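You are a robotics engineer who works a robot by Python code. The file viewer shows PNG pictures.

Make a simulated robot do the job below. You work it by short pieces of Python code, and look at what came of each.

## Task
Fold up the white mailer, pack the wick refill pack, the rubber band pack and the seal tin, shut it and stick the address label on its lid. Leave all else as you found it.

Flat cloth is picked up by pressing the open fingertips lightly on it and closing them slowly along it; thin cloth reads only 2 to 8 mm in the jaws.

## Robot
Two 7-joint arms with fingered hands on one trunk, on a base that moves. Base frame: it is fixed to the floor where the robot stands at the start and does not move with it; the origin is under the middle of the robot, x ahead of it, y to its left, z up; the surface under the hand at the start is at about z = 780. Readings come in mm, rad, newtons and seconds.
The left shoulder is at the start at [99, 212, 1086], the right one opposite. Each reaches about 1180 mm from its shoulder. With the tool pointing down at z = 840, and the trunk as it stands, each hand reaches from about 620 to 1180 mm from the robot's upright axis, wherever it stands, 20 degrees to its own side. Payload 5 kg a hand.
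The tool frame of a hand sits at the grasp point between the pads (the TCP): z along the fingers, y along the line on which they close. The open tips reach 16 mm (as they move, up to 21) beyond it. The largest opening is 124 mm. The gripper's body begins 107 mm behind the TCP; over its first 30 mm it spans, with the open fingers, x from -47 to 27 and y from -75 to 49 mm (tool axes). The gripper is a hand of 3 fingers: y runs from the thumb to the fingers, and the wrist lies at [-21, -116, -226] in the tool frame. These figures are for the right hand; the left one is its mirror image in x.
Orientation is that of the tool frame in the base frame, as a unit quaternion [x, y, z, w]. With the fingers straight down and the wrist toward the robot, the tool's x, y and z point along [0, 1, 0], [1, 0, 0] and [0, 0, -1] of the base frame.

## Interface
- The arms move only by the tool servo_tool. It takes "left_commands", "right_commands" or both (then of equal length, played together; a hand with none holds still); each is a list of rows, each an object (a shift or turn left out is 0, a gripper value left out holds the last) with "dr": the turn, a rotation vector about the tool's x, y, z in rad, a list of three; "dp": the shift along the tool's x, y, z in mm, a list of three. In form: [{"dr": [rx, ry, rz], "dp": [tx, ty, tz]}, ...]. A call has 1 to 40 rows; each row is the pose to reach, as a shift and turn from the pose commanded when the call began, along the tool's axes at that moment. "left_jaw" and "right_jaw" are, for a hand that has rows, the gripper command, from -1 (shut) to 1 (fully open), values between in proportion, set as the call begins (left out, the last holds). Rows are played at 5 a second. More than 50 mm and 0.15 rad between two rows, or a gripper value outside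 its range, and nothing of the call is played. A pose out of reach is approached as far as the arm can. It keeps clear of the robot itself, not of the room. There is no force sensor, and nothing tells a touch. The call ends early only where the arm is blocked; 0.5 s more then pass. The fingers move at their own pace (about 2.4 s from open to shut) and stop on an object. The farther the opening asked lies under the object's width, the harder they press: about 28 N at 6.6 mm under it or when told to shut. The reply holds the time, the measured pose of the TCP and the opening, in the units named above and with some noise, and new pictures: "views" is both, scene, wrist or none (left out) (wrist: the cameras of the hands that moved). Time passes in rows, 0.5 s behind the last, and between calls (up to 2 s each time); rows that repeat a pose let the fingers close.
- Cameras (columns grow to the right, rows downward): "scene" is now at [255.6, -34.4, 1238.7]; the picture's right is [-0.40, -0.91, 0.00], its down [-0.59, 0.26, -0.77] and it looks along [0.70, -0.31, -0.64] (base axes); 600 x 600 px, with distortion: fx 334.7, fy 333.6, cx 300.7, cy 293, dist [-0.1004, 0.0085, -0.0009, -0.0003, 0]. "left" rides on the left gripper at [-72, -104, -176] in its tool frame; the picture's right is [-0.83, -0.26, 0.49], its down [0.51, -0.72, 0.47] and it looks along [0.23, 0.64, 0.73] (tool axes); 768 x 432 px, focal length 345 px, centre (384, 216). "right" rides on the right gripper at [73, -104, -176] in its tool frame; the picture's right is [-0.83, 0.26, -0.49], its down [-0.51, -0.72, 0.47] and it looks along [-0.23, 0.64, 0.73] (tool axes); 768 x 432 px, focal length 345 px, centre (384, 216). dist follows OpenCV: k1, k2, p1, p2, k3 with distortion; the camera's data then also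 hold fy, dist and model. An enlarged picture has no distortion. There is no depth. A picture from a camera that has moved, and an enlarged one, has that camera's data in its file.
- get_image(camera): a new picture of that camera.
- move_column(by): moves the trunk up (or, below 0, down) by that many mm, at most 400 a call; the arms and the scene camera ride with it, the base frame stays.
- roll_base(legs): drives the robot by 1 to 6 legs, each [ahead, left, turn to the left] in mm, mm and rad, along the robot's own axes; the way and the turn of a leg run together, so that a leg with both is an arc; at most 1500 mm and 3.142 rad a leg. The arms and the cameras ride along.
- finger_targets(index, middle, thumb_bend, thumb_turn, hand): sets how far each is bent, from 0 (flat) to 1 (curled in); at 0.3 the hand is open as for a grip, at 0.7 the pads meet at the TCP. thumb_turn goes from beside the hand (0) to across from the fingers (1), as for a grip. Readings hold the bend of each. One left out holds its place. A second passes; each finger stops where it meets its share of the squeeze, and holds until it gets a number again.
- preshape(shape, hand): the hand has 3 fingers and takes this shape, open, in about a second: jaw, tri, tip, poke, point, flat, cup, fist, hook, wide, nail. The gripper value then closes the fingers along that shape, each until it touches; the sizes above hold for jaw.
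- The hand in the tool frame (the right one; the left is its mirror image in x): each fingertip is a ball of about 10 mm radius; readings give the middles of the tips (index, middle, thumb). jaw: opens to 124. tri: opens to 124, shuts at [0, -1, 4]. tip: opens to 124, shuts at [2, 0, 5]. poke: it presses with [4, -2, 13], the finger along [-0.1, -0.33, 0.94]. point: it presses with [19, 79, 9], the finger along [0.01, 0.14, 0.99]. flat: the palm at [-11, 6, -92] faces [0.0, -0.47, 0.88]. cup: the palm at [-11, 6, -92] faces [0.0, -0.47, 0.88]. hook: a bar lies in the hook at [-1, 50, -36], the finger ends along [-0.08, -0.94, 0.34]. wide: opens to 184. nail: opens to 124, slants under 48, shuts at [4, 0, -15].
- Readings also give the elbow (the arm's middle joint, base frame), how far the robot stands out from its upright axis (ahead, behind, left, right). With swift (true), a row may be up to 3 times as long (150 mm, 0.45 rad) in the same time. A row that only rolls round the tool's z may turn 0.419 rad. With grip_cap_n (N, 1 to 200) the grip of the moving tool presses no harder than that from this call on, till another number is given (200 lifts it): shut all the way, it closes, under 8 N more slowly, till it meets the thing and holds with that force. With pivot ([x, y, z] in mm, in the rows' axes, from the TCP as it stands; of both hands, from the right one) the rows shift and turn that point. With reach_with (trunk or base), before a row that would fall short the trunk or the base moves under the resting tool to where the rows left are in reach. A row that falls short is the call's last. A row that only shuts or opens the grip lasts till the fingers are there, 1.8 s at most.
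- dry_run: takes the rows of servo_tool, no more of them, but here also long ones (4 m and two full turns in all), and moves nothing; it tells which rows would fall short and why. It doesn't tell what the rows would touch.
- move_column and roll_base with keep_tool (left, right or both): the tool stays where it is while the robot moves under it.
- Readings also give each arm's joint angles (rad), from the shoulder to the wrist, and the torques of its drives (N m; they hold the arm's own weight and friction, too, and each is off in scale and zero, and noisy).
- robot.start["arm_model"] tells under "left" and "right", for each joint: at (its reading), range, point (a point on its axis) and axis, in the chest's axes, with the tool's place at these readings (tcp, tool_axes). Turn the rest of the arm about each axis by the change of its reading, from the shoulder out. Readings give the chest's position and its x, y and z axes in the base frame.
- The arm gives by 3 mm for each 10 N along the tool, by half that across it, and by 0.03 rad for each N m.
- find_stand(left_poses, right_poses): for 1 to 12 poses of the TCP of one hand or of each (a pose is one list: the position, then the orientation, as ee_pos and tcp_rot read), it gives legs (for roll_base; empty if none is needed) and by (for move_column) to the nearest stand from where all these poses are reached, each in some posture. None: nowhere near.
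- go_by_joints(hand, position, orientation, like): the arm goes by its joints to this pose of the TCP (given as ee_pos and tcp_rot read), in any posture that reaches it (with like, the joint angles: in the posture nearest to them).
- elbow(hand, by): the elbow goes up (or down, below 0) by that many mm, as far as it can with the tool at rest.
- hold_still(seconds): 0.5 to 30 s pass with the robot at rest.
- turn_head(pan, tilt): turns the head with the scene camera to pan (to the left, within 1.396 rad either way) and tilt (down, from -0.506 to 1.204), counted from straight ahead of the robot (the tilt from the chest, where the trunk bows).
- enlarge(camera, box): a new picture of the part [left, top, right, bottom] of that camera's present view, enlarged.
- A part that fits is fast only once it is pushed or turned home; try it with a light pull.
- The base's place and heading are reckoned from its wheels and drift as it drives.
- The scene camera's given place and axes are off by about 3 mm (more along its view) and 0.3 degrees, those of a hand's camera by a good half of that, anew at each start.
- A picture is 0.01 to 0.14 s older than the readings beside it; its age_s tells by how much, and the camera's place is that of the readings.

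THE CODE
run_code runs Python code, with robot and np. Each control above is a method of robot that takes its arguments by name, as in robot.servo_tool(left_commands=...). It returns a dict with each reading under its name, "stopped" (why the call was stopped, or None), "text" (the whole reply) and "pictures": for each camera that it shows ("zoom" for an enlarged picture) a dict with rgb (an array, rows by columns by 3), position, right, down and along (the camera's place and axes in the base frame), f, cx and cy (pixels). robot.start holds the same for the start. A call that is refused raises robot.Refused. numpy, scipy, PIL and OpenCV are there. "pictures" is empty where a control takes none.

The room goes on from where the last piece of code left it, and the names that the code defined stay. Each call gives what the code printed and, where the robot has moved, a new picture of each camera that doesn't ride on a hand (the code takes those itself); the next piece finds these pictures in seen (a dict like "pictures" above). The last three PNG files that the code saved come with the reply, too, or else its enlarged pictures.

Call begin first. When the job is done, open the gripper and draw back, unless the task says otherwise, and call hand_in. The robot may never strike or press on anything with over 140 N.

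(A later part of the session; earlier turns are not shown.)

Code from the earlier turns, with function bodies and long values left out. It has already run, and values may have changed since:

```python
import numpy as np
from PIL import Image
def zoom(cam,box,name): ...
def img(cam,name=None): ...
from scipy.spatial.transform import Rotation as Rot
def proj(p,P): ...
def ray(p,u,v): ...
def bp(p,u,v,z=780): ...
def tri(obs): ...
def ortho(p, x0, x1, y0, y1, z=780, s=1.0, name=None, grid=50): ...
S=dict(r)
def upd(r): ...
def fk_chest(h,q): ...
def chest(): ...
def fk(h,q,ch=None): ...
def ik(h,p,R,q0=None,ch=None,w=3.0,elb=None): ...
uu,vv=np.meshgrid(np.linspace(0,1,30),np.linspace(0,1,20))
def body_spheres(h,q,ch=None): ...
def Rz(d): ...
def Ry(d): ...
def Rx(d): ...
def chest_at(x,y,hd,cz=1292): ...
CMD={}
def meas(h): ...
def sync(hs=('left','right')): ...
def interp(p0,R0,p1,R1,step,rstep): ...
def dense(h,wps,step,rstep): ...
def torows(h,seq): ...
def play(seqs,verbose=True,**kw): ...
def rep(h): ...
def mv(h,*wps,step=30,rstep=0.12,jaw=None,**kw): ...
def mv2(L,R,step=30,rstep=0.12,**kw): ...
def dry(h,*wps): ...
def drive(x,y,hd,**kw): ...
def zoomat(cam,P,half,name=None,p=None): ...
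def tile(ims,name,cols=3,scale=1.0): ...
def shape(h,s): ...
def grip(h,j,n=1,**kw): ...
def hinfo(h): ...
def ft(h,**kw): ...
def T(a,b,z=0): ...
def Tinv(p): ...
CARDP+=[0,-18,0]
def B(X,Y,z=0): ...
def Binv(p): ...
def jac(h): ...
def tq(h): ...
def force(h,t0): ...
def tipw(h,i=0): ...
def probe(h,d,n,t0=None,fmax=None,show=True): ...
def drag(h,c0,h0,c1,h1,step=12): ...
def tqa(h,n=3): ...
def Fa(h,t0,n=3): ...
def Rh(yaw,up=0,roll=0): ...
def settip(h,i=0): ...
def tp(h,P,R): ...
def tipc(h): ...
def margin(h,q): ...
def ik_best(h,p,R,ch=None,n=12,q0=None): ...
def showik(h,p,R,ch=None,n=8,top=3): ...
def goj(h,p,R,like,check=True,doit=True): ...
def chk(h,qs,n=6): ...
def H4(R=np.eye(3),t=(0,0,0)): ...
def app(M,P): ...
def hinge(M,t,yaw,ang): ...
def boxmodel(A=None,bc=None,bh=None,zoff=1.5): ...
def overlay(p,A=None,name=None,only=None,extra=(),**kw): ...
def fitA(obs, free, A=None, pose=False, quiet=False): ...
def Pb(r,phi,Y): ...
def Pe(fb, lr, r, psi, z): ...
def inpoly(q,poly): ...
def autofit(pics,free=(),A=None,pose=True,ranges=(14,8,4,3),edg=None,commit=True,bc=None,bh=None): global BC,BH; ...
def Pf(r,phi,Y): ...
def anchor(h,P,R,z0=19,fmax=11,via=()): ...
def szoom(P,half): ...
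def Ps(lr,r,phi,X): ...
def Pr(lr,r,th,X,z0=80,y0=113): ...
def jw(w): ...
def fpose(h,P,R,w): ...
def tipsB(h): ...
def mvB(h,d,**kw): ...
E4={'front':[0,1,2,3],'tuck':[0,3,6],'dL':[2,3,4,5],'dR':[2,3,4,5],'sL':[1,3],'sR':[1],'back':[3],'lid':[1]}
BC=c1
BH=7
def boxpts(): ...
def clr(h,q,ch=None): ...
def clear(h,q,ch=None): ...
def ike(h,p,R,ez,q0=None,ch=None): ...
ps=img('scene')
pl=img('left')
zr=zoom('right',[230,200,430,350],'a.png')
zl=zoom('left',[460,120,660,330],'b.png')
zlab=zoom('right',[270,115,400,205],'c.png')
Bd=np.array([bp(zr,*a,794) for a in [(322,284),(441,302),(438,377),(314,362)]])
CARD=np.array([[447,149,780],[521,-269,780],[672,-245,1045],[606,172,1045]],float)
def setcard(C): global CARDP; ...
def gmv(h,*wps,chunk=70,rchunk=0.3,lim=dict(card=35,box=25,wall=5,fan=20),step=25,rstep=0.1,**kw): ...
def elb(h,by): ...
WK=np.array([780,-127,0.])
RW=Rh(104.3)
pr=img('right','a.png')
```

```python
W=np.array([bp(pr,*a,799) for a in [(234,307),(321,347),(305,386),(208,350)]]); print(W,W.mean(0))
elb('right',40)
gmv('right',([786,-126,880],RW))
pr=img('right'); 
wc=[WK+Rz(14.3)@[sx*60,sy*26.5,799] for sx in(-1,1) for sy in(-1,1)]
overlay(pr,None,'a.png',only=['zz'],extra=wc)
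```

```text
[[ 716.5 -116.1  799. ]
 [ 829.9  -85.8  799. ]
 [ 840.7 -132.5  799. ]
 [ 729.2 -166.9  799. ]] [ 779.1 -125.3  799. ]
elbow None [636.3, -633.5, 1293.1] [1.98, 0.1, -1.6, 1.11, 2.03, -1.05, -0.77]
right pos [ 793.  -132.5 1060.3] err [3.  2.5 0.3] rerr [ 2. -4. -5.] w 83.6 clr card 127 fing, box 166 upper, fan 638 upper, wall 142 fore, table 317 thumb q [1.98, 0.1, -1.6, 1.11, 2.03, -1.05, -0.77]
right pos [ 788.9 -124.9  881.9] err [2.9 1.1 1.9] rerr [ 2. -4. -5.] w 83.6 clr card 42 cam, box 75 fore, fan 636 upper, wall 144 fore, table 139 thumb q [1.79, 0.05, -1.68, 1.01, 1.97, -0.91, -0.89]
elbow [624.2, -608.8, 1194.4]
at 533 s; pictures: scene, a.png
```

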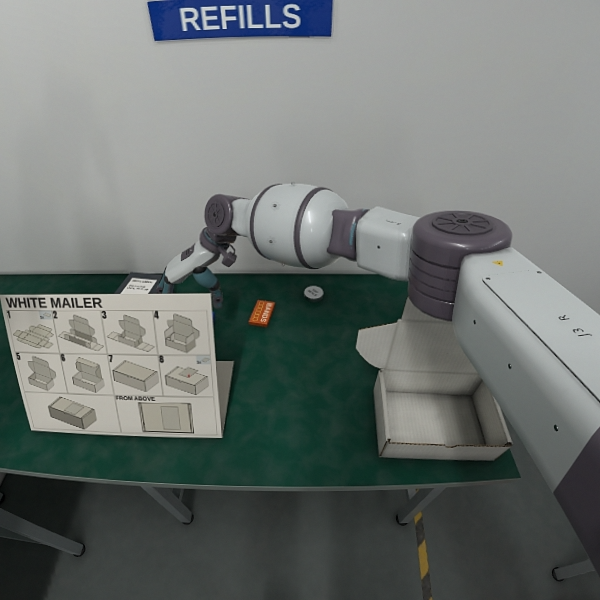

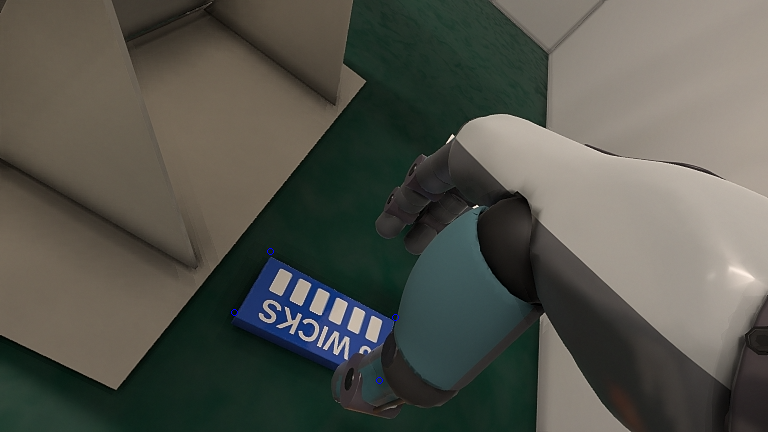

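```python
print(tri([(pr,272,257),(zr,171,77)]),tri([(pr,235,318),(zr,179,151)]))
def resync(h,n=3):
    ps_=[];Rs=[]
    for k in range(n):
        upd(robot.hold_still(seconds=0.5)); p,R=meas(h); ps_.append(p); Rs.append(R)
    CMD[h]=(np.mean(ps_,0),Rot.from_matrix(np.array(Rs)).mean().as_matrix())
elb('right',45); resync('right')
ok=gmv('right',([782,-127,815],RW),step=15)
if ok:
    t0=tqa('right',2); mv('right',[782,-127,798],step=5); print(Fa('right',t0,2))
    grip('right',-1,10,grip_cap_n=15); print(S['right_gripper_width'],[tipw('right',i) for i in range(3)])
pr=img('right','a.png')
```

```text
(array([ 717.7, -111.5,  787.9]), array([1.4, 1.4])) (array([ 730. , -168. ,  797.3]), array([1.9, 1.9]))
elbow None [626.9, -601.1, 1238.6] [1.89, 0.02, -1.88, 1.0, 2.22, -0.81, -0.97]
right pos [ 789.3 -125.2  880.3] err [3.3 0.8 0.3] rerr [ 2. -4. -7.] w 83.6 clr card 40 cam, box 110 fore, fan 643 upper, wall 146 fore, table 139 thumb q [1.89, 0.02, -1.88, 1.0, 2.22, -0.81, -0.97]
right pos [ 779.6 -127.4  815.2] err [-2.4 -0.4  0.2] rerr [ 2. -4.  3.] w 83.6 clr card 51 cam, box 74 fore, fan 643 upper, wall 153 fore, table 71 thumb q [1.8, 0.0, -1.89, 0.95, 2.2, -0.78, -1.03]
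elbow [620.3, -594.4, 1192.9]
right pos [ 779.7 -125.6  796.8] err [-2.3  1.4 -1.2] rerr [ 2. -2.  5.] w 83.6 clr card 61 cam, box 71 fore, fan 644 upper, wall 152 fore, table 56 thumb q [1.78, -0.01, -1.9, 0.92, 2.22, -0.77, -1.06]
[ 0.2 -0.2  0.9]
43.8 [array([763. , -99. , 791.8]), array([786.9, -91.4, 791.1]), array([ 788.1, -159.3,  792.1])]
at 548 s; pictures: scene, a.png
```

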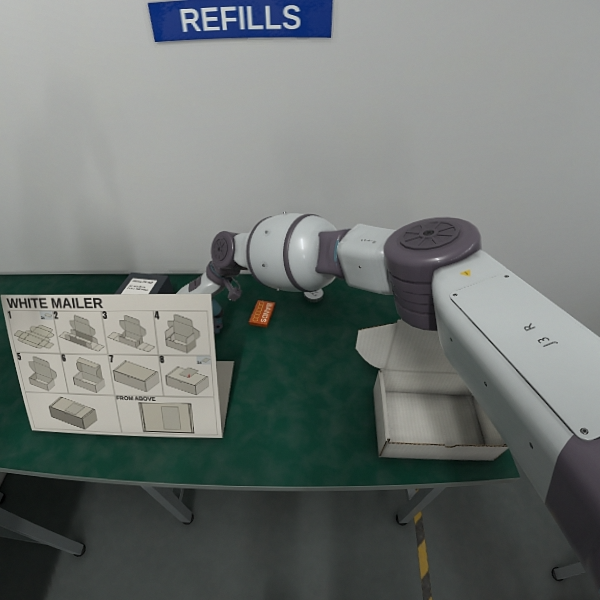

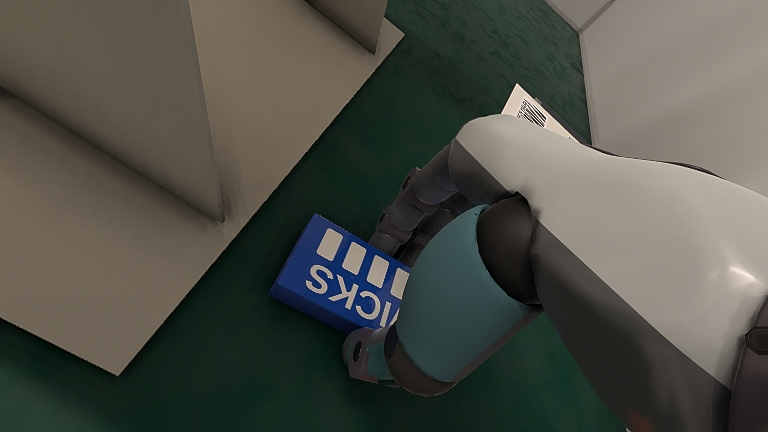

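```python
mv('right',CMD['right'][0]+[4,0,30],step=8,verbose=False); print(S['right_gripper_width'])
pr=img('right'); i0=Image.fromarray(pr['rgb'])
RBX=Rh(BH+88)
ok=gmv('right',([800,-135,900],RW),([815,-200,1020],RW),([740,-360,1150],Rh(98)),(B(-40,60,340),RBX))
print(S['right_gripper_width'])
pr=img('right'); tile([i0,overlay(pr)],'a.png',2)
```

```text
35.0
right pos [ 574.  -634.6 1119.4] err [ 1.5 -0.1 -0.6] rerr [ 2. -2.  5.] w 0.0 clr card 353 fing, box 146 fing, fan 275 upper, wall 457 wrist, table 379 thumb q [2.48, 1.32, -2.0, 2.29, 2.07, -1.0, -0.63]
elbow [367.9, -1126.1, 1351.1]
0.0
at 571 s; pictures: scene, a.png
```

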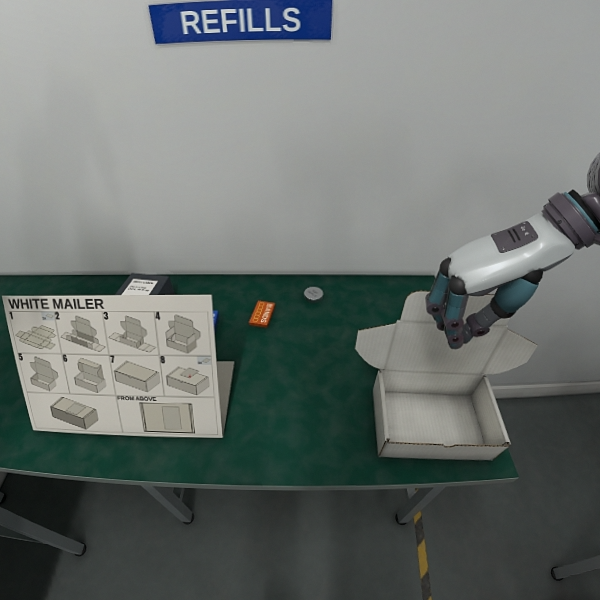

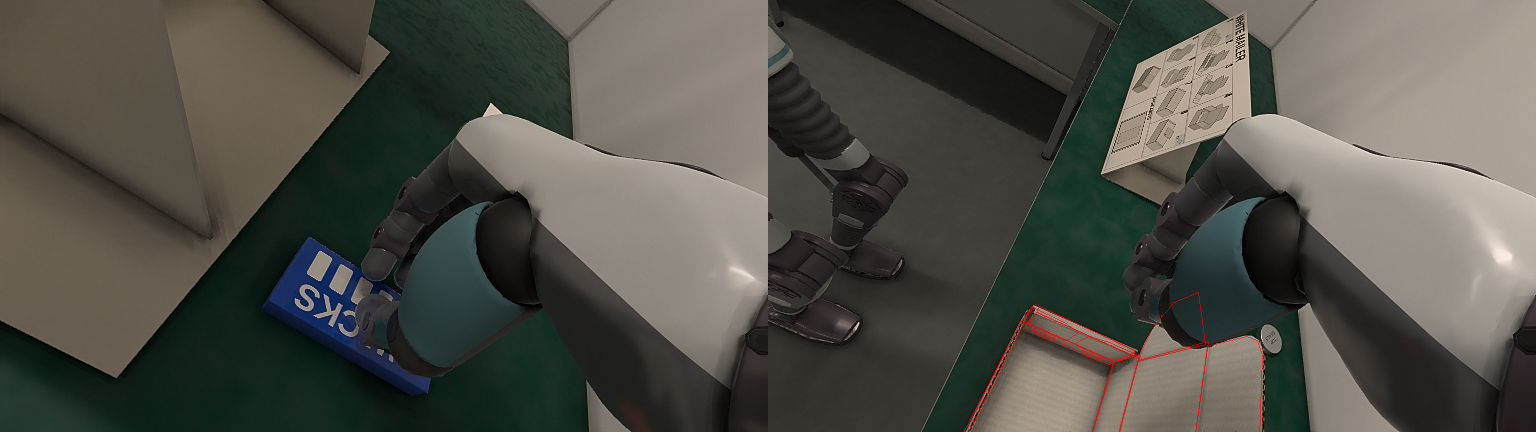

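```python
ok=gmv('right',([740,-360,1150],Rh(98)),([815,-200,1020],RW),([800,-135,900],RW),jaw=jw(30))
resync('right')
pr=img('right'); zr1=zoomat('right',WK+[0,0,790],130,'a.png',p=pr)
```

```text
right pos [ 800.7 -134.6  900.5] err [0.7 0.4 0.5] rerr [-2.  4.  1.] w 29.9 clr card 61 cam, box 115 fore, fan 643 upper, wall 131 fore, table 158 thumb q [1.89, 0.03, -1.85, 0.98, 2.22, -0.86, -0.99]
elbow [626.7, -607.0, 1246.5]
at 591 s; pictures: scene, a.png
```

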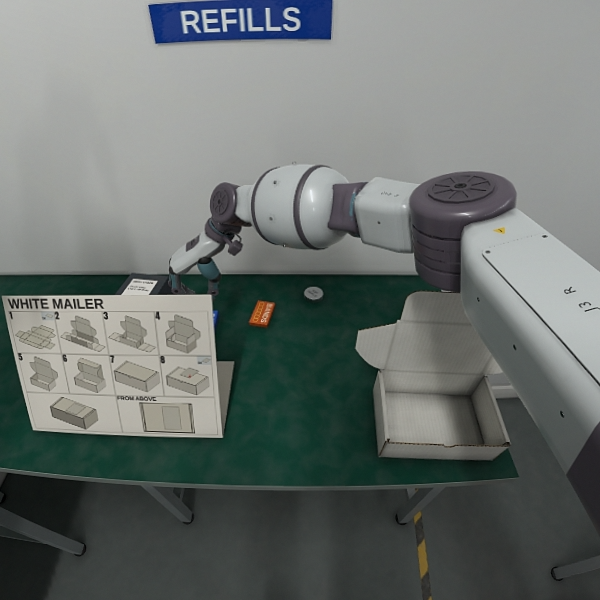

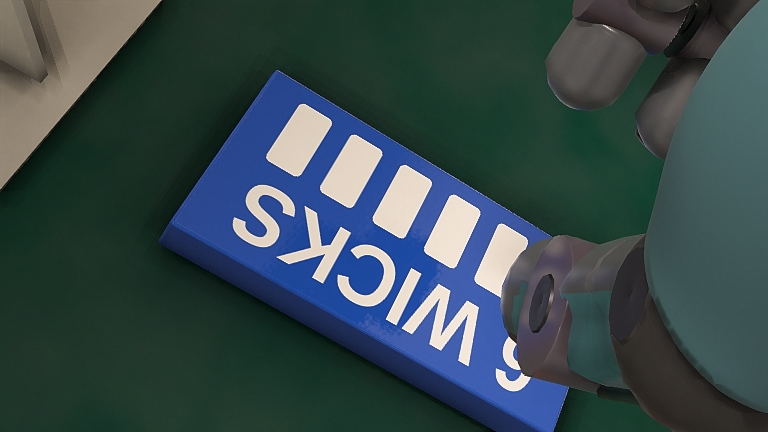

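```python
b0=bp(zr1,159,243,780); print(b0,[bp(zr1,170,224,zz) for zz in (790,795,800,805)])
for zz in (792,797): print(bp(zr1,278,70,zz),bp(zr1,170,224,zz),bp(zr1,554,425,zz))
grip('right',jw(6),5)
gmv('right',([782,-127,826],RW),step=15)
t0=tqa('right',2)
probe('right',[0,0,-2.5],10,t0=t0,fmax=3.5)
```

```text
[ 737.9 -169.1  780. ] [array([ 737.1, -166.6,  790. ]), array([ 737.5, -168.2,  795. ]), array([ 737.9, -169.7,  800. ]), array([ 738.2, -171.2,  805. ])]
[ 727.8 -115.   792. ] [ 737.3 -167.2  792. ] [ 855.3 -141.5  792. ]
[ 728.4 -117.4  797. ] [ 737.6 -168.8  797. ] [ 853.6 -143.5  797. ]
right pos [ 780.8 -128.2  827.3] err [-1.2 -1.2  1.3] rerr [ 0. -2.  3.] w 6.2 clr card 45 cam, box 81 fore, fan 642 upper, wall 154 fore, table 83 thumb q [1.8, 0.01, -1.88, 0.96, 2.19, -0.78, -1.02]
elbow [619.3, -592.9, 1203.7]
[ 782.  -127.   823.5] [-2.  -1.3  0.4] F [ 0.  -0.9 -1.2] tips z [818.6 818.9 820.5] 6.2
[ 782. -127.  821.] [-1.3 -0.2 -0.7] F [-0.5  0.3 -0.9] tips z [815.  815.3 816.9] 6.2
[ 782.  -127.   818.5] [0.2 0.4 0.6] F [-0.1 -0.1 -0.6] tips z [813.8 814.1 815.7] 6.2
[ 782. -127.  816.] [-0.9  0.6  0.5] F [ 0.6 -0.7  0.1] tips z [811.5 811.5 813.1] 6.2
[ 782.  -127.   813.5] [ 1.2 -0.6  3.2] F [-0.2  0.1  3.5] tips z [811.7 811.7 813.6] 7.6
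[ 782. -127.  811.] [ 1.2 -0.5  5.5] F [ 0.1 -1.5 10.2] tips z [811.5 811.5 813.4] 7.9
at 604 s; pictures: scene
```

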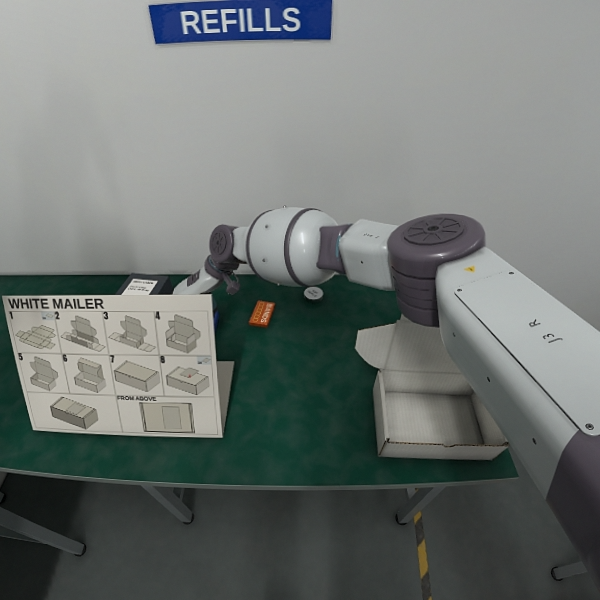

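```python
WK=np.array([790.5,-131.5,0]); RW=Rh(102.3)
mv('right',([788,-131,835],RW),step=10,verbose=False)
grip('right',jw(80),6,grip_cap_n=200)
t0=tqa('right',2); mv('right',[788,-131,801],step=6,verbose=False)
probe('right',[0,0,-2],5,t0=t0,fmax=2.5)
mv('right',CMD['right'][0]+[0,0,2.5],verbose=False)
ims=[]
for w in (66,58,52,46):
    grip('right',jw(w),2); print(w,S['right_gripper_width'],S['right_fingertips'],S['right_bend'])
grip('right',-1,4); print(S['right_gripper_width'],S['right_fingertips'],S['right_bend'],force('right',t0))
ims.append(zoomat('right',CMD['right'][0],130))
for k in range(3):
    mv('right',CMD['right'][0]+[0,0,3],verbose=False); print(S['right_gripper_width'],S['right_fingertips'],force('right',t0))
ims.append(zoomat('right',CMD['right'][0],130))
tile(ims,'a.png',2)
```

```text
[ 788. -131.  799.] [-1.4  1.9  0.2] F [ 0.9 -0.8  0.3] tips z [794.2 793.7 794.8] 77.2
[ 788. -131.  797.] [-0.4  0.1  0.7] F [ 1.5 -1.1  1.6] tips z [792.7 792.3 793.3] 77.2
[ 788. -131.  795.] [-1.5  0.1  1.9] F [ 0.3 -0.9  1.1] tips z [791.9 791.5 792.5] 77.2
[ 788. -131.  793.] [-1.3  0.3  3.4] F [ 0.6 -1.1  4. ] tips z [791.6 791.1 791.8] 77.2
66 67.1 [[9.7, 43.7, 5.0], [-14.5, 42.7, 4.5], [-0.2, -46.2, 4.2]] [0.48, 0.48, 0.48, 1.0]
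58 58.8 [[9.4, 39.7, 5.0], [-15.6, 39.4, 5.3], [0.1, -40.8, 3.3]] [0.5, 0.51, 0.51, 1.0]
52 50.7 [[8.2, 34.2, 5.6], [-16.7, 33.5, 5.0], [0.0, -34.8, 3.3]] [0.54, 0.54, 0.53, 1.0]
46 47.0 [[8.5, 33.5, 4.5], [-15.7, 33.1, 4.4], [-0.2, -33.3, 2.4]] [0.55, 0.54, 0.55, 1.0]
43.7 [[8.1, 32.9, 5.3], [-16.5, 33.1, 5.0], [0.2, -30.8, 3.1]] [0.55, 0.55, 0.57, 1.0] [ 1.  -0.9  2.5]
43.2 [[7.7, 31.1, 4.8], [-16.5, 33.1, 5.0], [-0.1, -31.3, 2.9]] [ 0.6 -0.9  1.1]
43.2 [[7.7, 31.1, 4.8], [-16.5, 33.1, 5.0], [-0.1, -31.3, 2.9]] [ 0.7 -0.9  1.7]
43.2 [[7.7, 31.1, 4.8], [-16.5, 33.1, 5.0], [-0.1, -31.3, 2.9]] [ 0.8 -0.6  0.8]
at 628 s; pictures: scene, a.png
```

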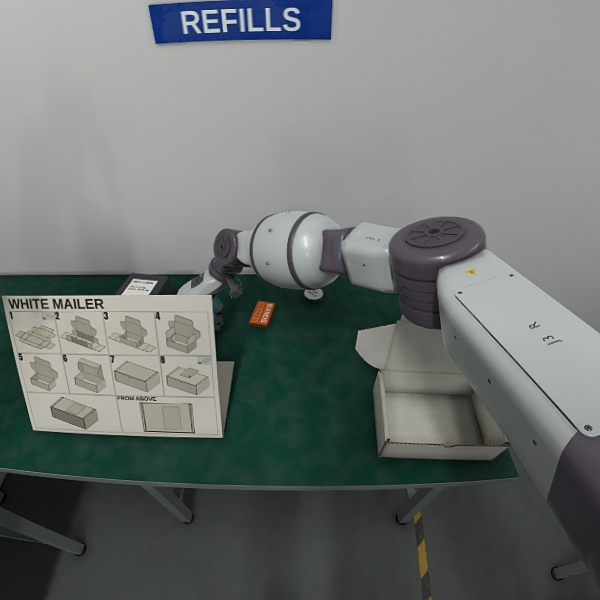

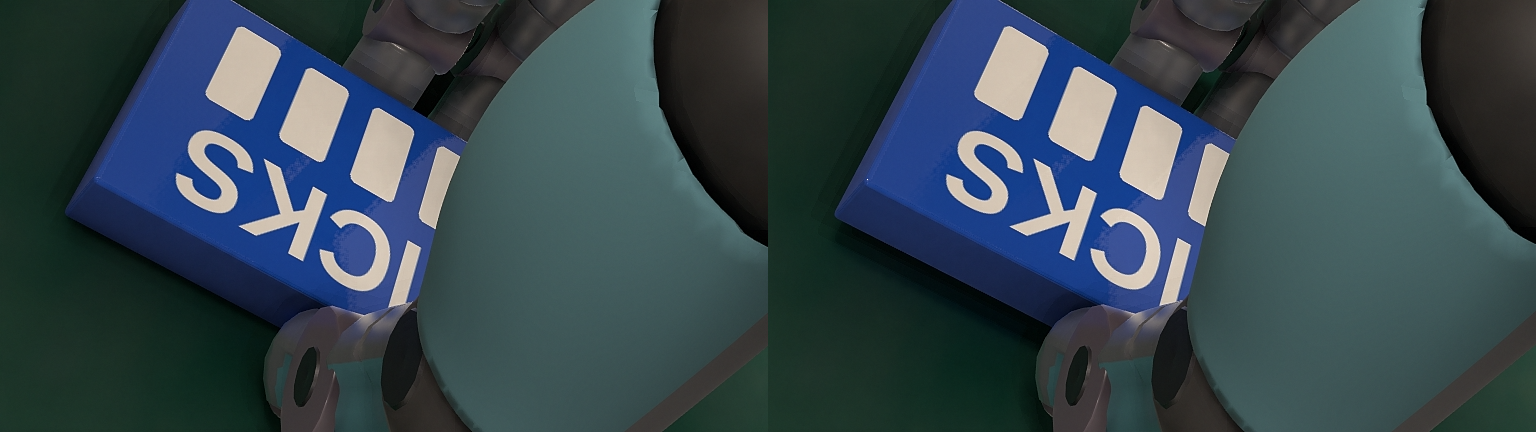

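```python
ims=[]
mv('right',CMD['right'][0]+[0,0,10],step=5,verbose=False); print(S['right_gripper_width'],S['right_fingertips'])
ims.append(zoomat('right',CMD['right'][0],130))
upd(robot.hold_still(seconds=6)); print(S['right_gripper_width'],S['right_fingertips'])
ims.append(zoomat('right',CMD['right'][0],130))
tile(ims,'a.png',2)
```

```text
43.2 [[7.7, 31.1, 4.8], [-16.5, 33.1, 5.0], [-0.1, -31.3, 2.9]]
43.2 [[7.7, 31.1, 4.8], [-16.5, 33.1, 5.0], [-0.1, -31.3, 2.9]]
at 639 s; pictures: scene, a.png
```

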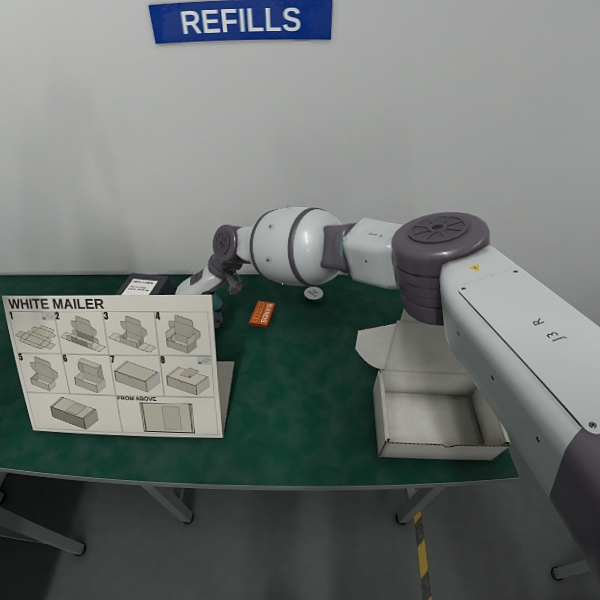

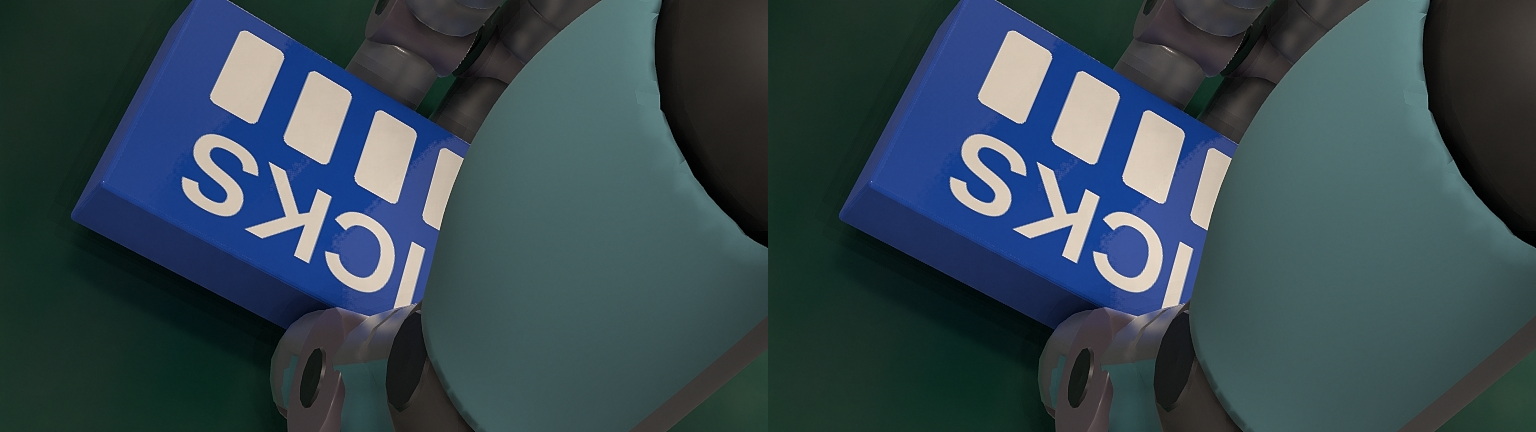

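```python
pr=img('right'); p,R=meas('right')
print('pack corner in tool',R.T@(bp(ims[1],104,181,p[2]+3.5)-p))
def carry(h,wps,w0):
    for w in wps:
        if not gmv(h,w,step=18,rstep=0.07,chunk=90): return False
        if abs(S[h+'_gripper_width']-w0)>2.5: print('WIDTH',S[h+'_gripper_width']); return False
    return True
ok=carry('right',[([805,-140,880],RW),([800,-300,940],Rh(98)),([620,-400,1000],Rh(92)),([570,-520,960],Rh(92)),(B(-5,36,125),RBX)],43.2)
pr=img('right'); z=szoom(B(0,0,60),100)
overlay(pr,None,'a.png'); overlay(z,None,'b.png')
```

```text
pack corner in tool [ 55.4 -24.9  -4. ]
right pos [ 804.1 -139.5  882.7] err [-0.9  0.5  2.7] rerr [ 3. -8.  8.] w 43.6 clr card 55 cam, box 103 fore, fan 641 upper, wall 134 fore, table 139 thumb q [1.86, 0.04, -1.85, 0.98, 2.19, -0.83, -0.97]
elbow [626.6, -609.7, 1232.2]
right pos [ 798.5 -300.6  940.4] err [-1.5 -0.6  0.4] rerr [-2. -4.  9.] w 43.6 clr card 92 fing, box 82 fore, fan 584 upper, wall 173 wrist, table 196 thumb q [2.02, 0.4, -1.93, 1.42, 2.17, -0.75, -0.85]
elbow [633.7, -779.2, 1299.4]
right pos [ 620.9 -399.7 1003.8] err [0.9 0.3 3.8] rerr [ 0. -6.  1.] w 43.6 clr card 90 fing, box 107 thumb, fan 538 upper, wall 373 wrist, table 263 thumb q [2.39, 0.64, -2.22, 2.1, 1.88, -0.44, -0.28]
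elbow [567.8, -900.3, 1438.4]
right pos [ 570.7 -520.6  959.3] err [ 0.7 -0.6 -0.7] rerr [-2. -2.  3.] w 43.6 clr card 203 fing, box 75 wrist, fan 367 upper, wall 441 wrist, table 218 thumb q [2.24, 1.0, -2.16, 2.27, 1.66, -0.58, -0.33]
elbow [495.5, -1034.3, 1347.1]
right pos [ 607.  -656.2  904.2] err [-2.1 -0.3 -0.8] rerr [-2. -2.  1.] w 42.9 clr card 322 fing, box 30 wrist, fan 256 upper, wall 427 wrist, table 163 thumb q [2.12, 1.26, -2.13, 2.15, 1.88, -0.7, -0.85]
elbow [402.8, -1110.4, 1295.2]
at 660 s; pictures: scene, a.png, b.png
```

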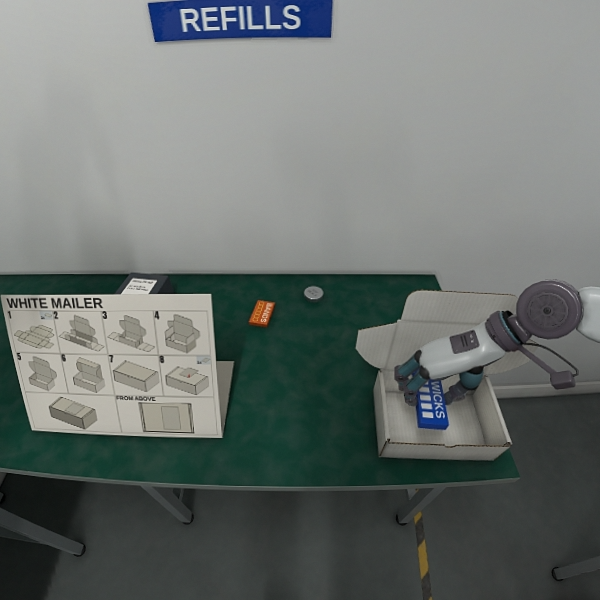

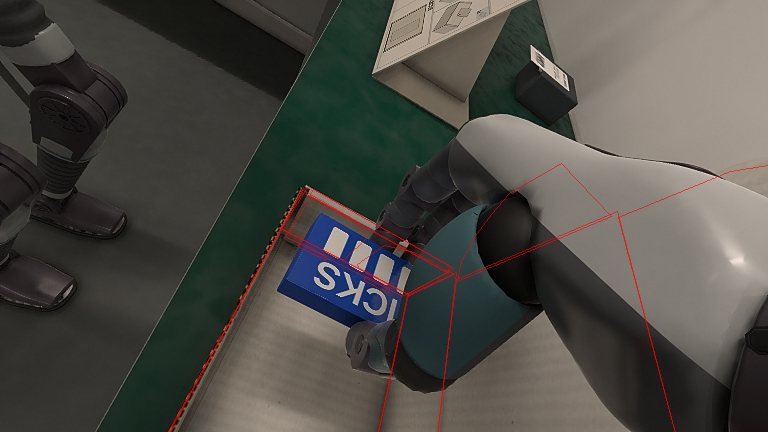

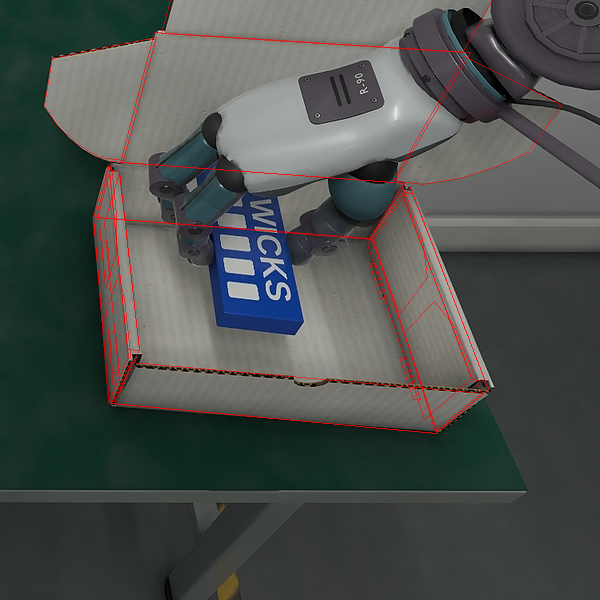

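```python
mv('right',B(3,34,90),B(3,34,28),step=10); t0=tqa('right',2)
probe('right',[0,0,-2],7,t0=t0,fmax=2.5)
mv('right',CMD['right'][0]+[0,0,1.5],verbose=False)
grip('right',jw(62),4); print(S['right_gripper_width'])
mv('right',B(0,32,60),B(-8,30,130),step=12)
mv('right',(B(-50,60,220),RBX))
pr=img('right'); z=szoom(B(0,0,40),80)
overlay(pr,None,'a.png'); overlay(z,None,'b.png')
```

```text
right pos [ 618.4 -657.   809.1] err [1.2 0.3 1.1] rerr [-2. -0. -1.] w 42.9 clr card 320 fing, box 9 fing, fan 265 upper, wall 417 wrist, table 66 thumb q [1.92, 1.17, -2.13, 2.01, 1.88, -0.55, -0.96]
[ 617.2 -657.3  806. ] [-0.3 -1.   0.3] F [-0.5 -0.2  0.1] tips z [801.1 801.3 802.8] 42.9
[ 617.2 -657.3  804. ] [0.9 0.4 0. ] F [-0.4 -0.4  0.1] tips z [798.8 799.1 800.5] 42.9
[ 617.2 -657.3  802. ] [-0.   0.3  1.3] F [-1.1  0.5  0.8] tips z [798.1 798.3 799.8] 42.9
[ 617.2 -657.3  800. ] [ 0.4 -0.5  0.4] F [-0.4 -0.4  1.9] tips z [795.2 795.5 796.9] 42.9
[ 617.2 -657.3  798. ] [1.  1.  1.2] F [-0.4 -1.2  4.7] tips z [794.1 793.9 795.6] 42.9
64.9
right pos [ 605.7 -662.3  909.3] err [-0.9 -0.2 -0.7] rerr [-2. -2. -1.] w 63.6 clr card 330 fing, box 33 wrist, fan 251 upper, wall 429 wrist, table 167 thumb q [2.06, 1.28, -2.07, 2.14, 1.88, -0.72, -0.86]
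right pos [ 561.1 -635.3 1000.7] err [-1.4 -0.1  0.7] rerr [-2. -6.  1.] w 63.6 clr card 323 fing, box 95 palm, fan 252 upper, wall 469 wrist, table 258 thumb q [2.23, 1.33, -2.04, 2.31, 1.85, -0.82, -0.65]
at 678 s; pictures: scene, a.png, b.png
```

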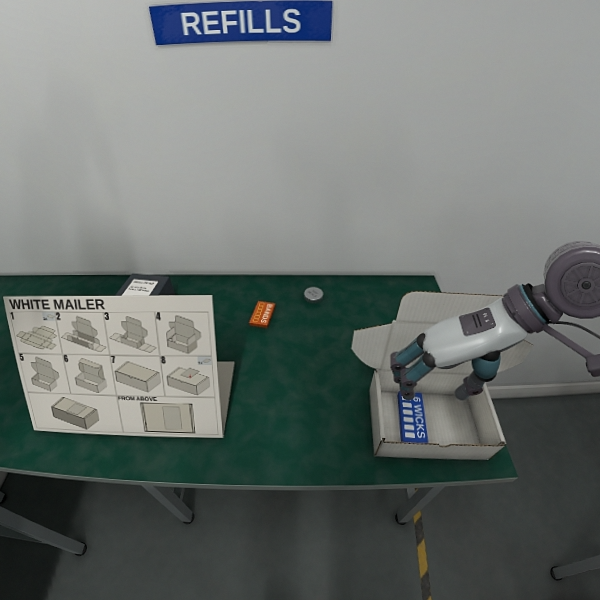

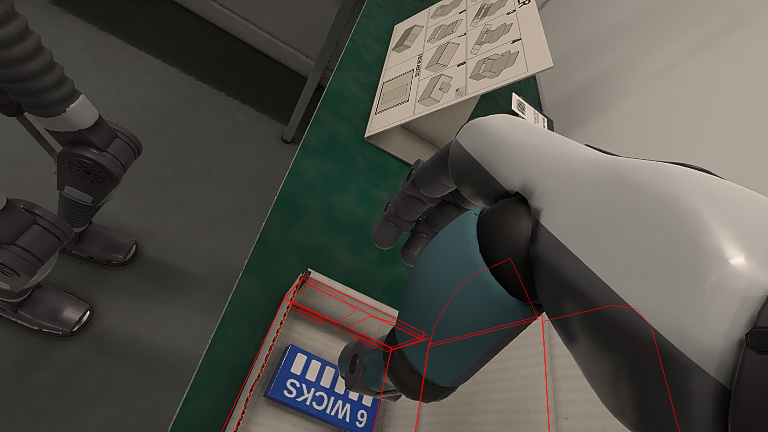

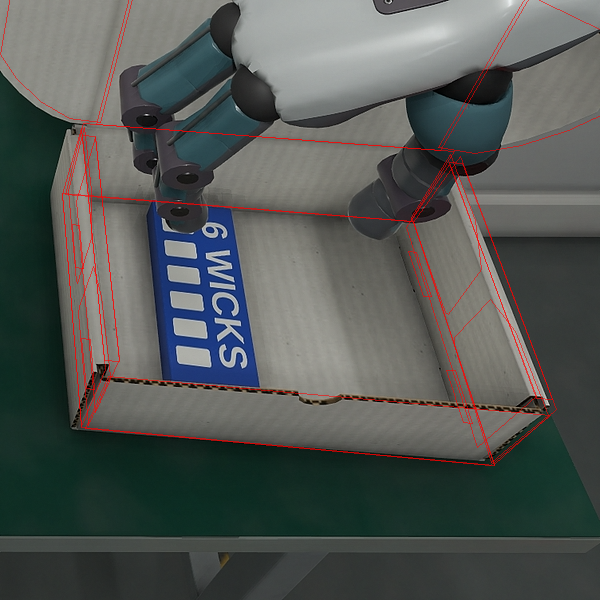

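```python
BC=BC+[0,7,0]; BOXP=boxpts()
RBd=Rh(88.6)
ok=gmv('right',([620,-420,1030],Rh(92)),([800,-300,1000],Rh(92)),([880,-275,900],RBd),jaw=jw(80))
resync('right',2)
zb=zoomat('right',[872,-266,790],110,'a.png')
z=szoom(B(0,0,100),120); autofit([z],['Bk','lid','F'],ranges=(10,6,4,3),edg={k:v for k,v in E4.items() if k not in('tuck','dR')}); overlay(z,None,'b.png'); BOXP=boxpts()
```

```text
right pos [ 878.8 -274.   901.2] err [-1.2  1.   1.2] rerr [-0. -2.  8.] w 79.0 clr card 158 cam, box 56 fore, fan 602 upper, wall 104 wrist, table 158 thumb q [1.87, 0.29, -1.79, 1.12, 2.05, -0.8, -0.8]
elbow [634.9, -728.3, 1238.3]
fit {'Bk': 84.7, 'lid': 2.3, 'F': 88.0} [ 616.7 -683.8    4.7] n 194 med 0.43
at 699 s; pictures: scene, a.png, b.png
```

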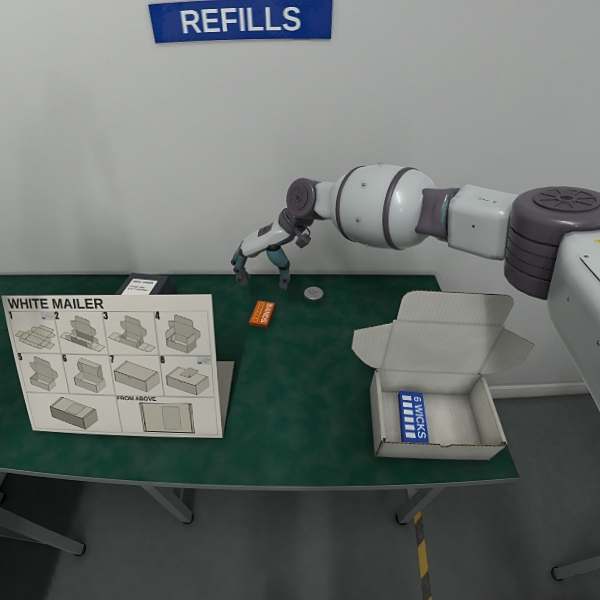

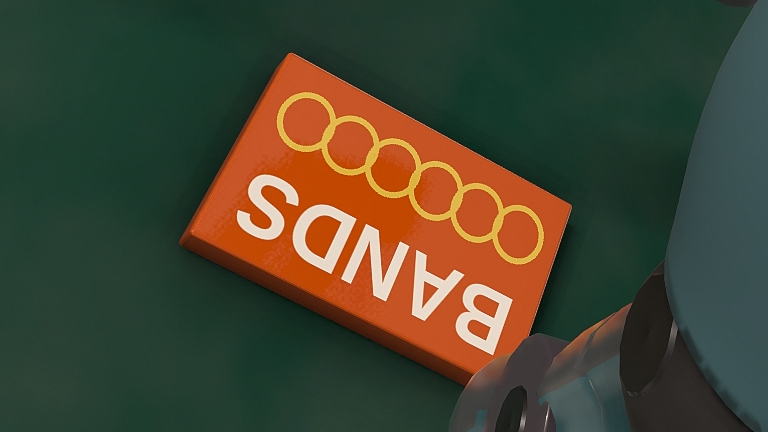

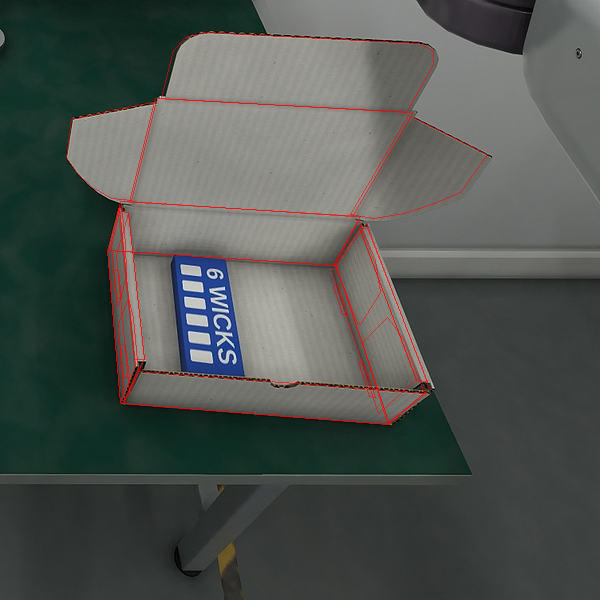

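```python
print(bp(zb,180,244,780),[bp(zb,191,234,zz) for zz in (788,792,796)])
Bd=np.array([bp(zb,*a,792) for a in [(291,52),(572,206),(191,234)]]); cB=(Bd[1]+Bd[2])/2; hB=np.degrees(np.arctan2(*(Bd[1]-Bd[0])[1::-1])); print(Bd,cB,hB)
print('wick in box',[Binv(bp(z,*a,803)) for a in [(176,256),(226,260),(243,372)]])
elb('right',70)
RBd=Rh(90+hB)
ok=gmv('right',([cB[0]-3,cB[1],815],RBd),step=15)
if ok:
    t0=tqa('right',2); mv('right',CMD['right'][0]+[0,0,-15],step=5,verbose=False)
    probe('right',[0,0,-2],6,t0=t0,fmax=2.5)
    mv('right',CMD['right'][0]+[0,0,2],verbose=False)
    for w in (64,56,50,44): grip('right',jw(w),2); print(S['right_gripper_width'],end=' ')
    grip('right',-1,4); print(S['right_gripper_width'],S['right_fingertips'],tipw('right'))
    ims=[zoomat('right',CMD['right'][0],130)]
    for k in range(4):
        mv('right',CMD['right'][0]+[0,0,3],verbose=False); print(S['right_gripper_width'],end=' ')
    upd(robot.hold_still(seconds=2)); print(S['right_gripper_width'])
    ims.append(zoomat('right',CMD['right'][0],130)); tile(ims,'a.png',2)
```

```text
[ 831.4 -288.7  780. ] [array([ 831.8, -288. ,  788. ]), array([ 831.5, -289.3,  792. ]), array([ 831.1, -290.5,  796. ])]
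[[ 832.8 -239.1  792. ]
 [ 917.8 -241.9  792. ]
 [ 831.5 -289.3  792. ]] [ 874.6 -265.6  792. ] -1.9015959280586454
wick in box [array([61.1, 51.8, 23. ]), array([60.5,  3.1, 23. ]), array([-49. ,   9.3,  23. ])]
elbow None [637.1, -699.5, 1307.8] [2.04, 0.22, -2.14, 1.12, 2.49, -0.65, -0.99]
right pos [ 879.2 -274.3  901.7] err [0.7 0.2 0.4] rerr [-0. -2. -0.] w 79.0 clr card 159 cam, box 92 fore, fan 624 upper, wall 102 wrist, table 159 thumb q [2.04, 0.22, -2.14, 1.12, 2.49, -0.65, -0.99]
right pos [ 872.7 -265.   816. ] err [1.1 0.6 1. ] rerr [-4.  4. -5.] w 79.0 clr card 151 cam, box 24 fore, fan 616 upper, wall 109 wrist, table 73 thumb q [1.85, 0.22, -2.0, 1.04, 2.27, -0.65, -0.93]
elbow [636.1, -694.3, 1226.3]
[ 871.6 -265.6  798. ] [ 0.2 -0.1  0.1] F [-1.  -0.5  2.1] tips z [793.2 793.  795.6] 79.0
[ 871.6 -265.6  796. ] [ 0.3 -1.2 -0.8] F [-0.3  0.7  2.1] tips z [790.4 790.2 792.6] 79.0
[ 871.6 -265.6  794. ] [ 0.3 -1.1  0.8] F [ 0.3 -0.1  4.3] tips z [790.1 789.3 792.1] 78.5
51.6 56.9 49.4 44.4 43.3 [[9.3, 31.5, 5.1], [-15.3, 33.5, 5.1], [0.9, -31.0, 2.5]] [ 864.1 -234.7  789.9]
42.8 42.0 42.0 42.2 42.0
at 724 s; pictures: scene, a.png
```

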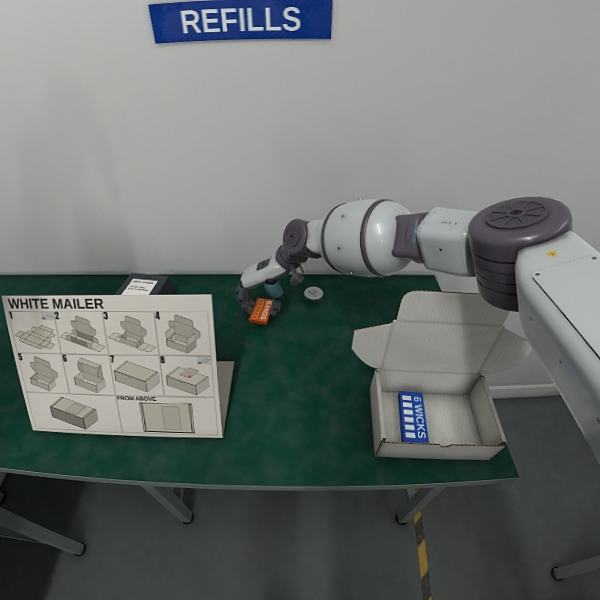

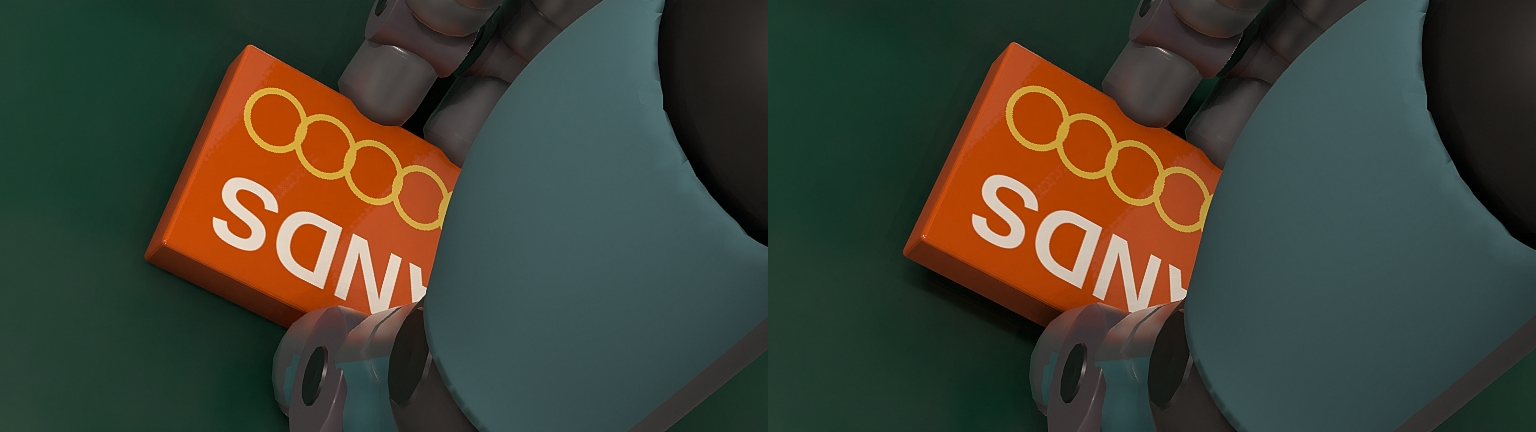

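```python
RBX=Rh(BH+88)
ok=carry('right',[([860,-266,870],RBd),([790,-320,930],Rh(90)),([620,-400,985],Rh(92)),([570,-520,950],Rh(92)),(B(-5,27,120),RBX)],42.0)
pr=img('right'); z=szoom(B(0,0,60),100)
overlay(pr,None,'a.png'); overlay(z,None,'b.png')
```

```text
right pos [ 859.6 -265.4  868.2] err [-0.4  0.6 -1.8] rerr [-6.  2. -5.] w 42.0 clr card 134 cam, box 54 fore, fan 613 upper, wall 123 wrist, table 126 thumb q [1.94, 0.26, -2.01, 1.16, 2.25, -0.64, -0.83]
elbow [637.1, -712.8, 1264.4]
right pos [ 789.4 -319.6  929. ] err [-0.6  0.4 -1. ] rerr [-4.  4. -2.] w 41.7 clr card 95 fing, box 80 fore, fan 588 upper, wall 197 wrist, table 187 thumb q [2.12, 0.41, -2.11, 1.52, 2.22, -0.56, -0.71]
elbow [626.5, -791.8, 1342.5]
right pos [ 619.  -398.4  985.9] err [-1.   1.6  0.9] rerr [-2.  8. -3.] w 41.7 clr card 83 fing, box 91 thumb, fan 528 upper, wall 374 wrist, table 243 thumb q [2.34, 0.65, -2.2, 2.09, 1.83, -0.45, -0.25]
elbow [574.2, -899.5, 1413.5]
right pos [ 570.6 -519.1  952.6] err [0.6 0.9 2.6] rerr [-2.  8. -3.] w 41.0 clr card 200 fing, box 69 wrist, fan 366 upper, wall 441 wrist, table 209 thumb q [2.22, 0.99, -2.16, 2.26, 1.65, -0.57, -0.33]
elbow [498.6, -1029.4, 1344.1]
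right pos [ 609.9 -657.2  900.2] err [0.4 0.1 0.2] rerr [ 2.  8. -7.] w 41.0 clr card 324 fing, box 25 wrist, fan 260 upper, wall 423 wrist, table 157 thumb q [2.13, 1.25, -2.15, 2.13, 1.91, -0.68, -0.88]
elbow [408.8, -1109.1, 1299.4]
at 745 s; pictures: scene, a.png, b.png
```

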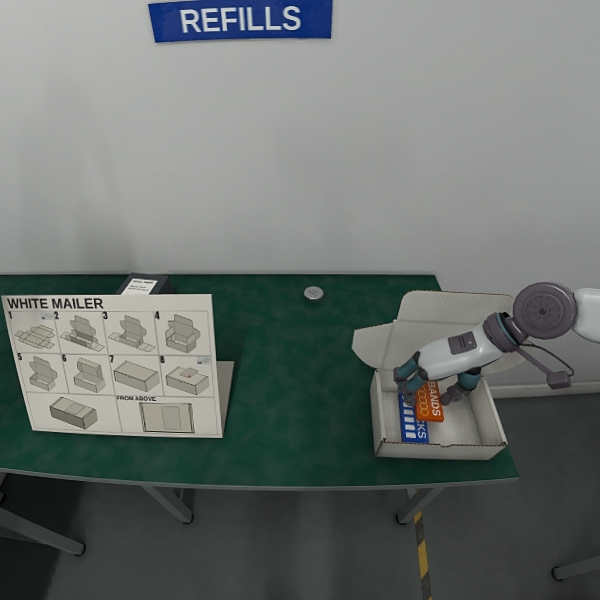

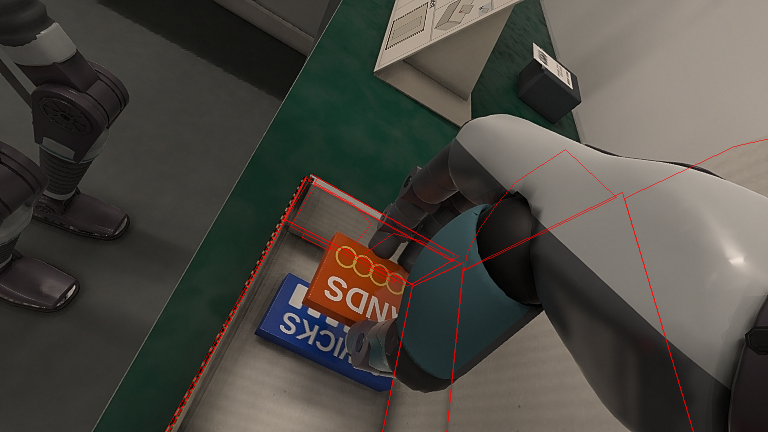

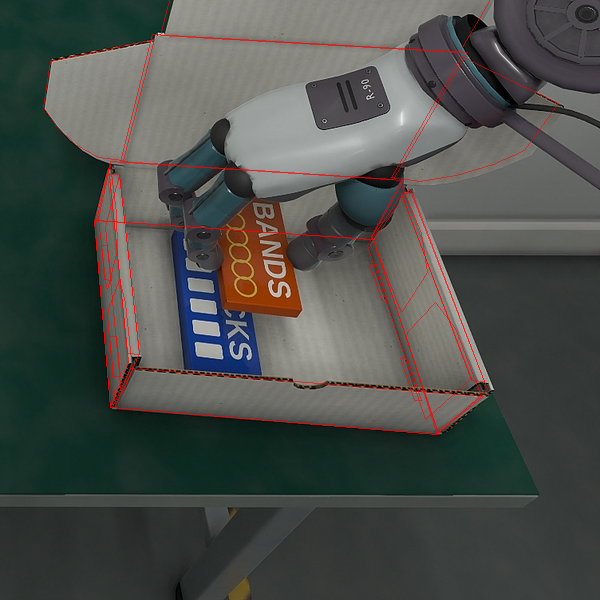

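```python
mv('right',(B(2,27,80),Rh(BH+86)),B(2,27,46),step=10); t0=tqa('right',2)
probe('right',[0,0,-2],8,t0=t0,fmax=2.5)
mv('right',CMD['right'][0]+[0,0,2],verbose=False)
grip('right',jw(56),4); print(S['right_gripper_width'])
mv('right',B(0,25,70),B(-8,22,135),step=10)
mv('right',(B(-50,0,230),Rh(BH+80)),([560,-800,1150],Rh(70)))
z=szoom(B(0,0,100),120); autofit([z],['Bk','lid','F'],ranges=(10,6,4,3),edg=E4); BOXP=boxpts()
overlay(z,None,'b.png')
```

```text
right pos [ 615.8 -654.9  826.9] err [-0.7  1.9  0.9] rerr [-2.  4. -0.] w 41.0 clr card 316 fing, box 17 wrist, fan 264 upper, wall 419 wrist, table 85 thumb q [1.96, 1.19, -2.13, 2.05, 1.86, -0.57, -0.9]
[ 616.5 -656.8  824. ] [-0.1  1.7  0.1] F [-0.2  1.1 -0.1] tips z [818.3 819.3 820.8] 41.0
[ 616.5 -656.8  822. ] [-1.1  1.7  0.7] F [ 0.2 -0.4  0.8] tips z [816.9 817.9 819.4] 41.0
[ 616.5 -656.8  820. ] [-0.2  1.7  0.6] F [0.2 0.3 0.3] tips z [814.8 815.8 817.3] 41.0
[ 616.5 -656.8  818. ] [-1.5  1.5  1.2] F [0.1 1.2 0.8] tips z [813.4 814.4 816.4] 41.0
[ 616.5 -656.8  816. ] [-1.3  1.4  3.1] F [-0.  -0.9  7. ] tips z [813.2 814.2 816.3] 41.4
56.3
right pos [ 607.2 -660.   913.3] err [ 0.3  2.6 -1.7] rerr [-2.  2. -0.] w 56.3 clr card 330 fing, box 35 wrist, fan 248 upper, wall 431 wrist, table 173 thumb q [2.05, 1.29, -2.05, 2.15, 1.86, -0.72, -0.82]
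right pos [ 558.8 -799.3 1150.9] err [-1.2  0.7  0.9] rerr [ 1.  6. -3.] w 56.2 clr card 517 fing, box 172 fing, fan 208 upper, wall 503 fing, table 408 thumb q [2.39, 1.73, -1.72, 2.29, 2.0, -1.24, -0.5]
fit {'Bk': 87.3, 'lid': -1.3, 'F': 88.7} [ 616.6 -684.1    4.2] n 252 med 0.75
at 763 s; pictures: scene, b.png
```

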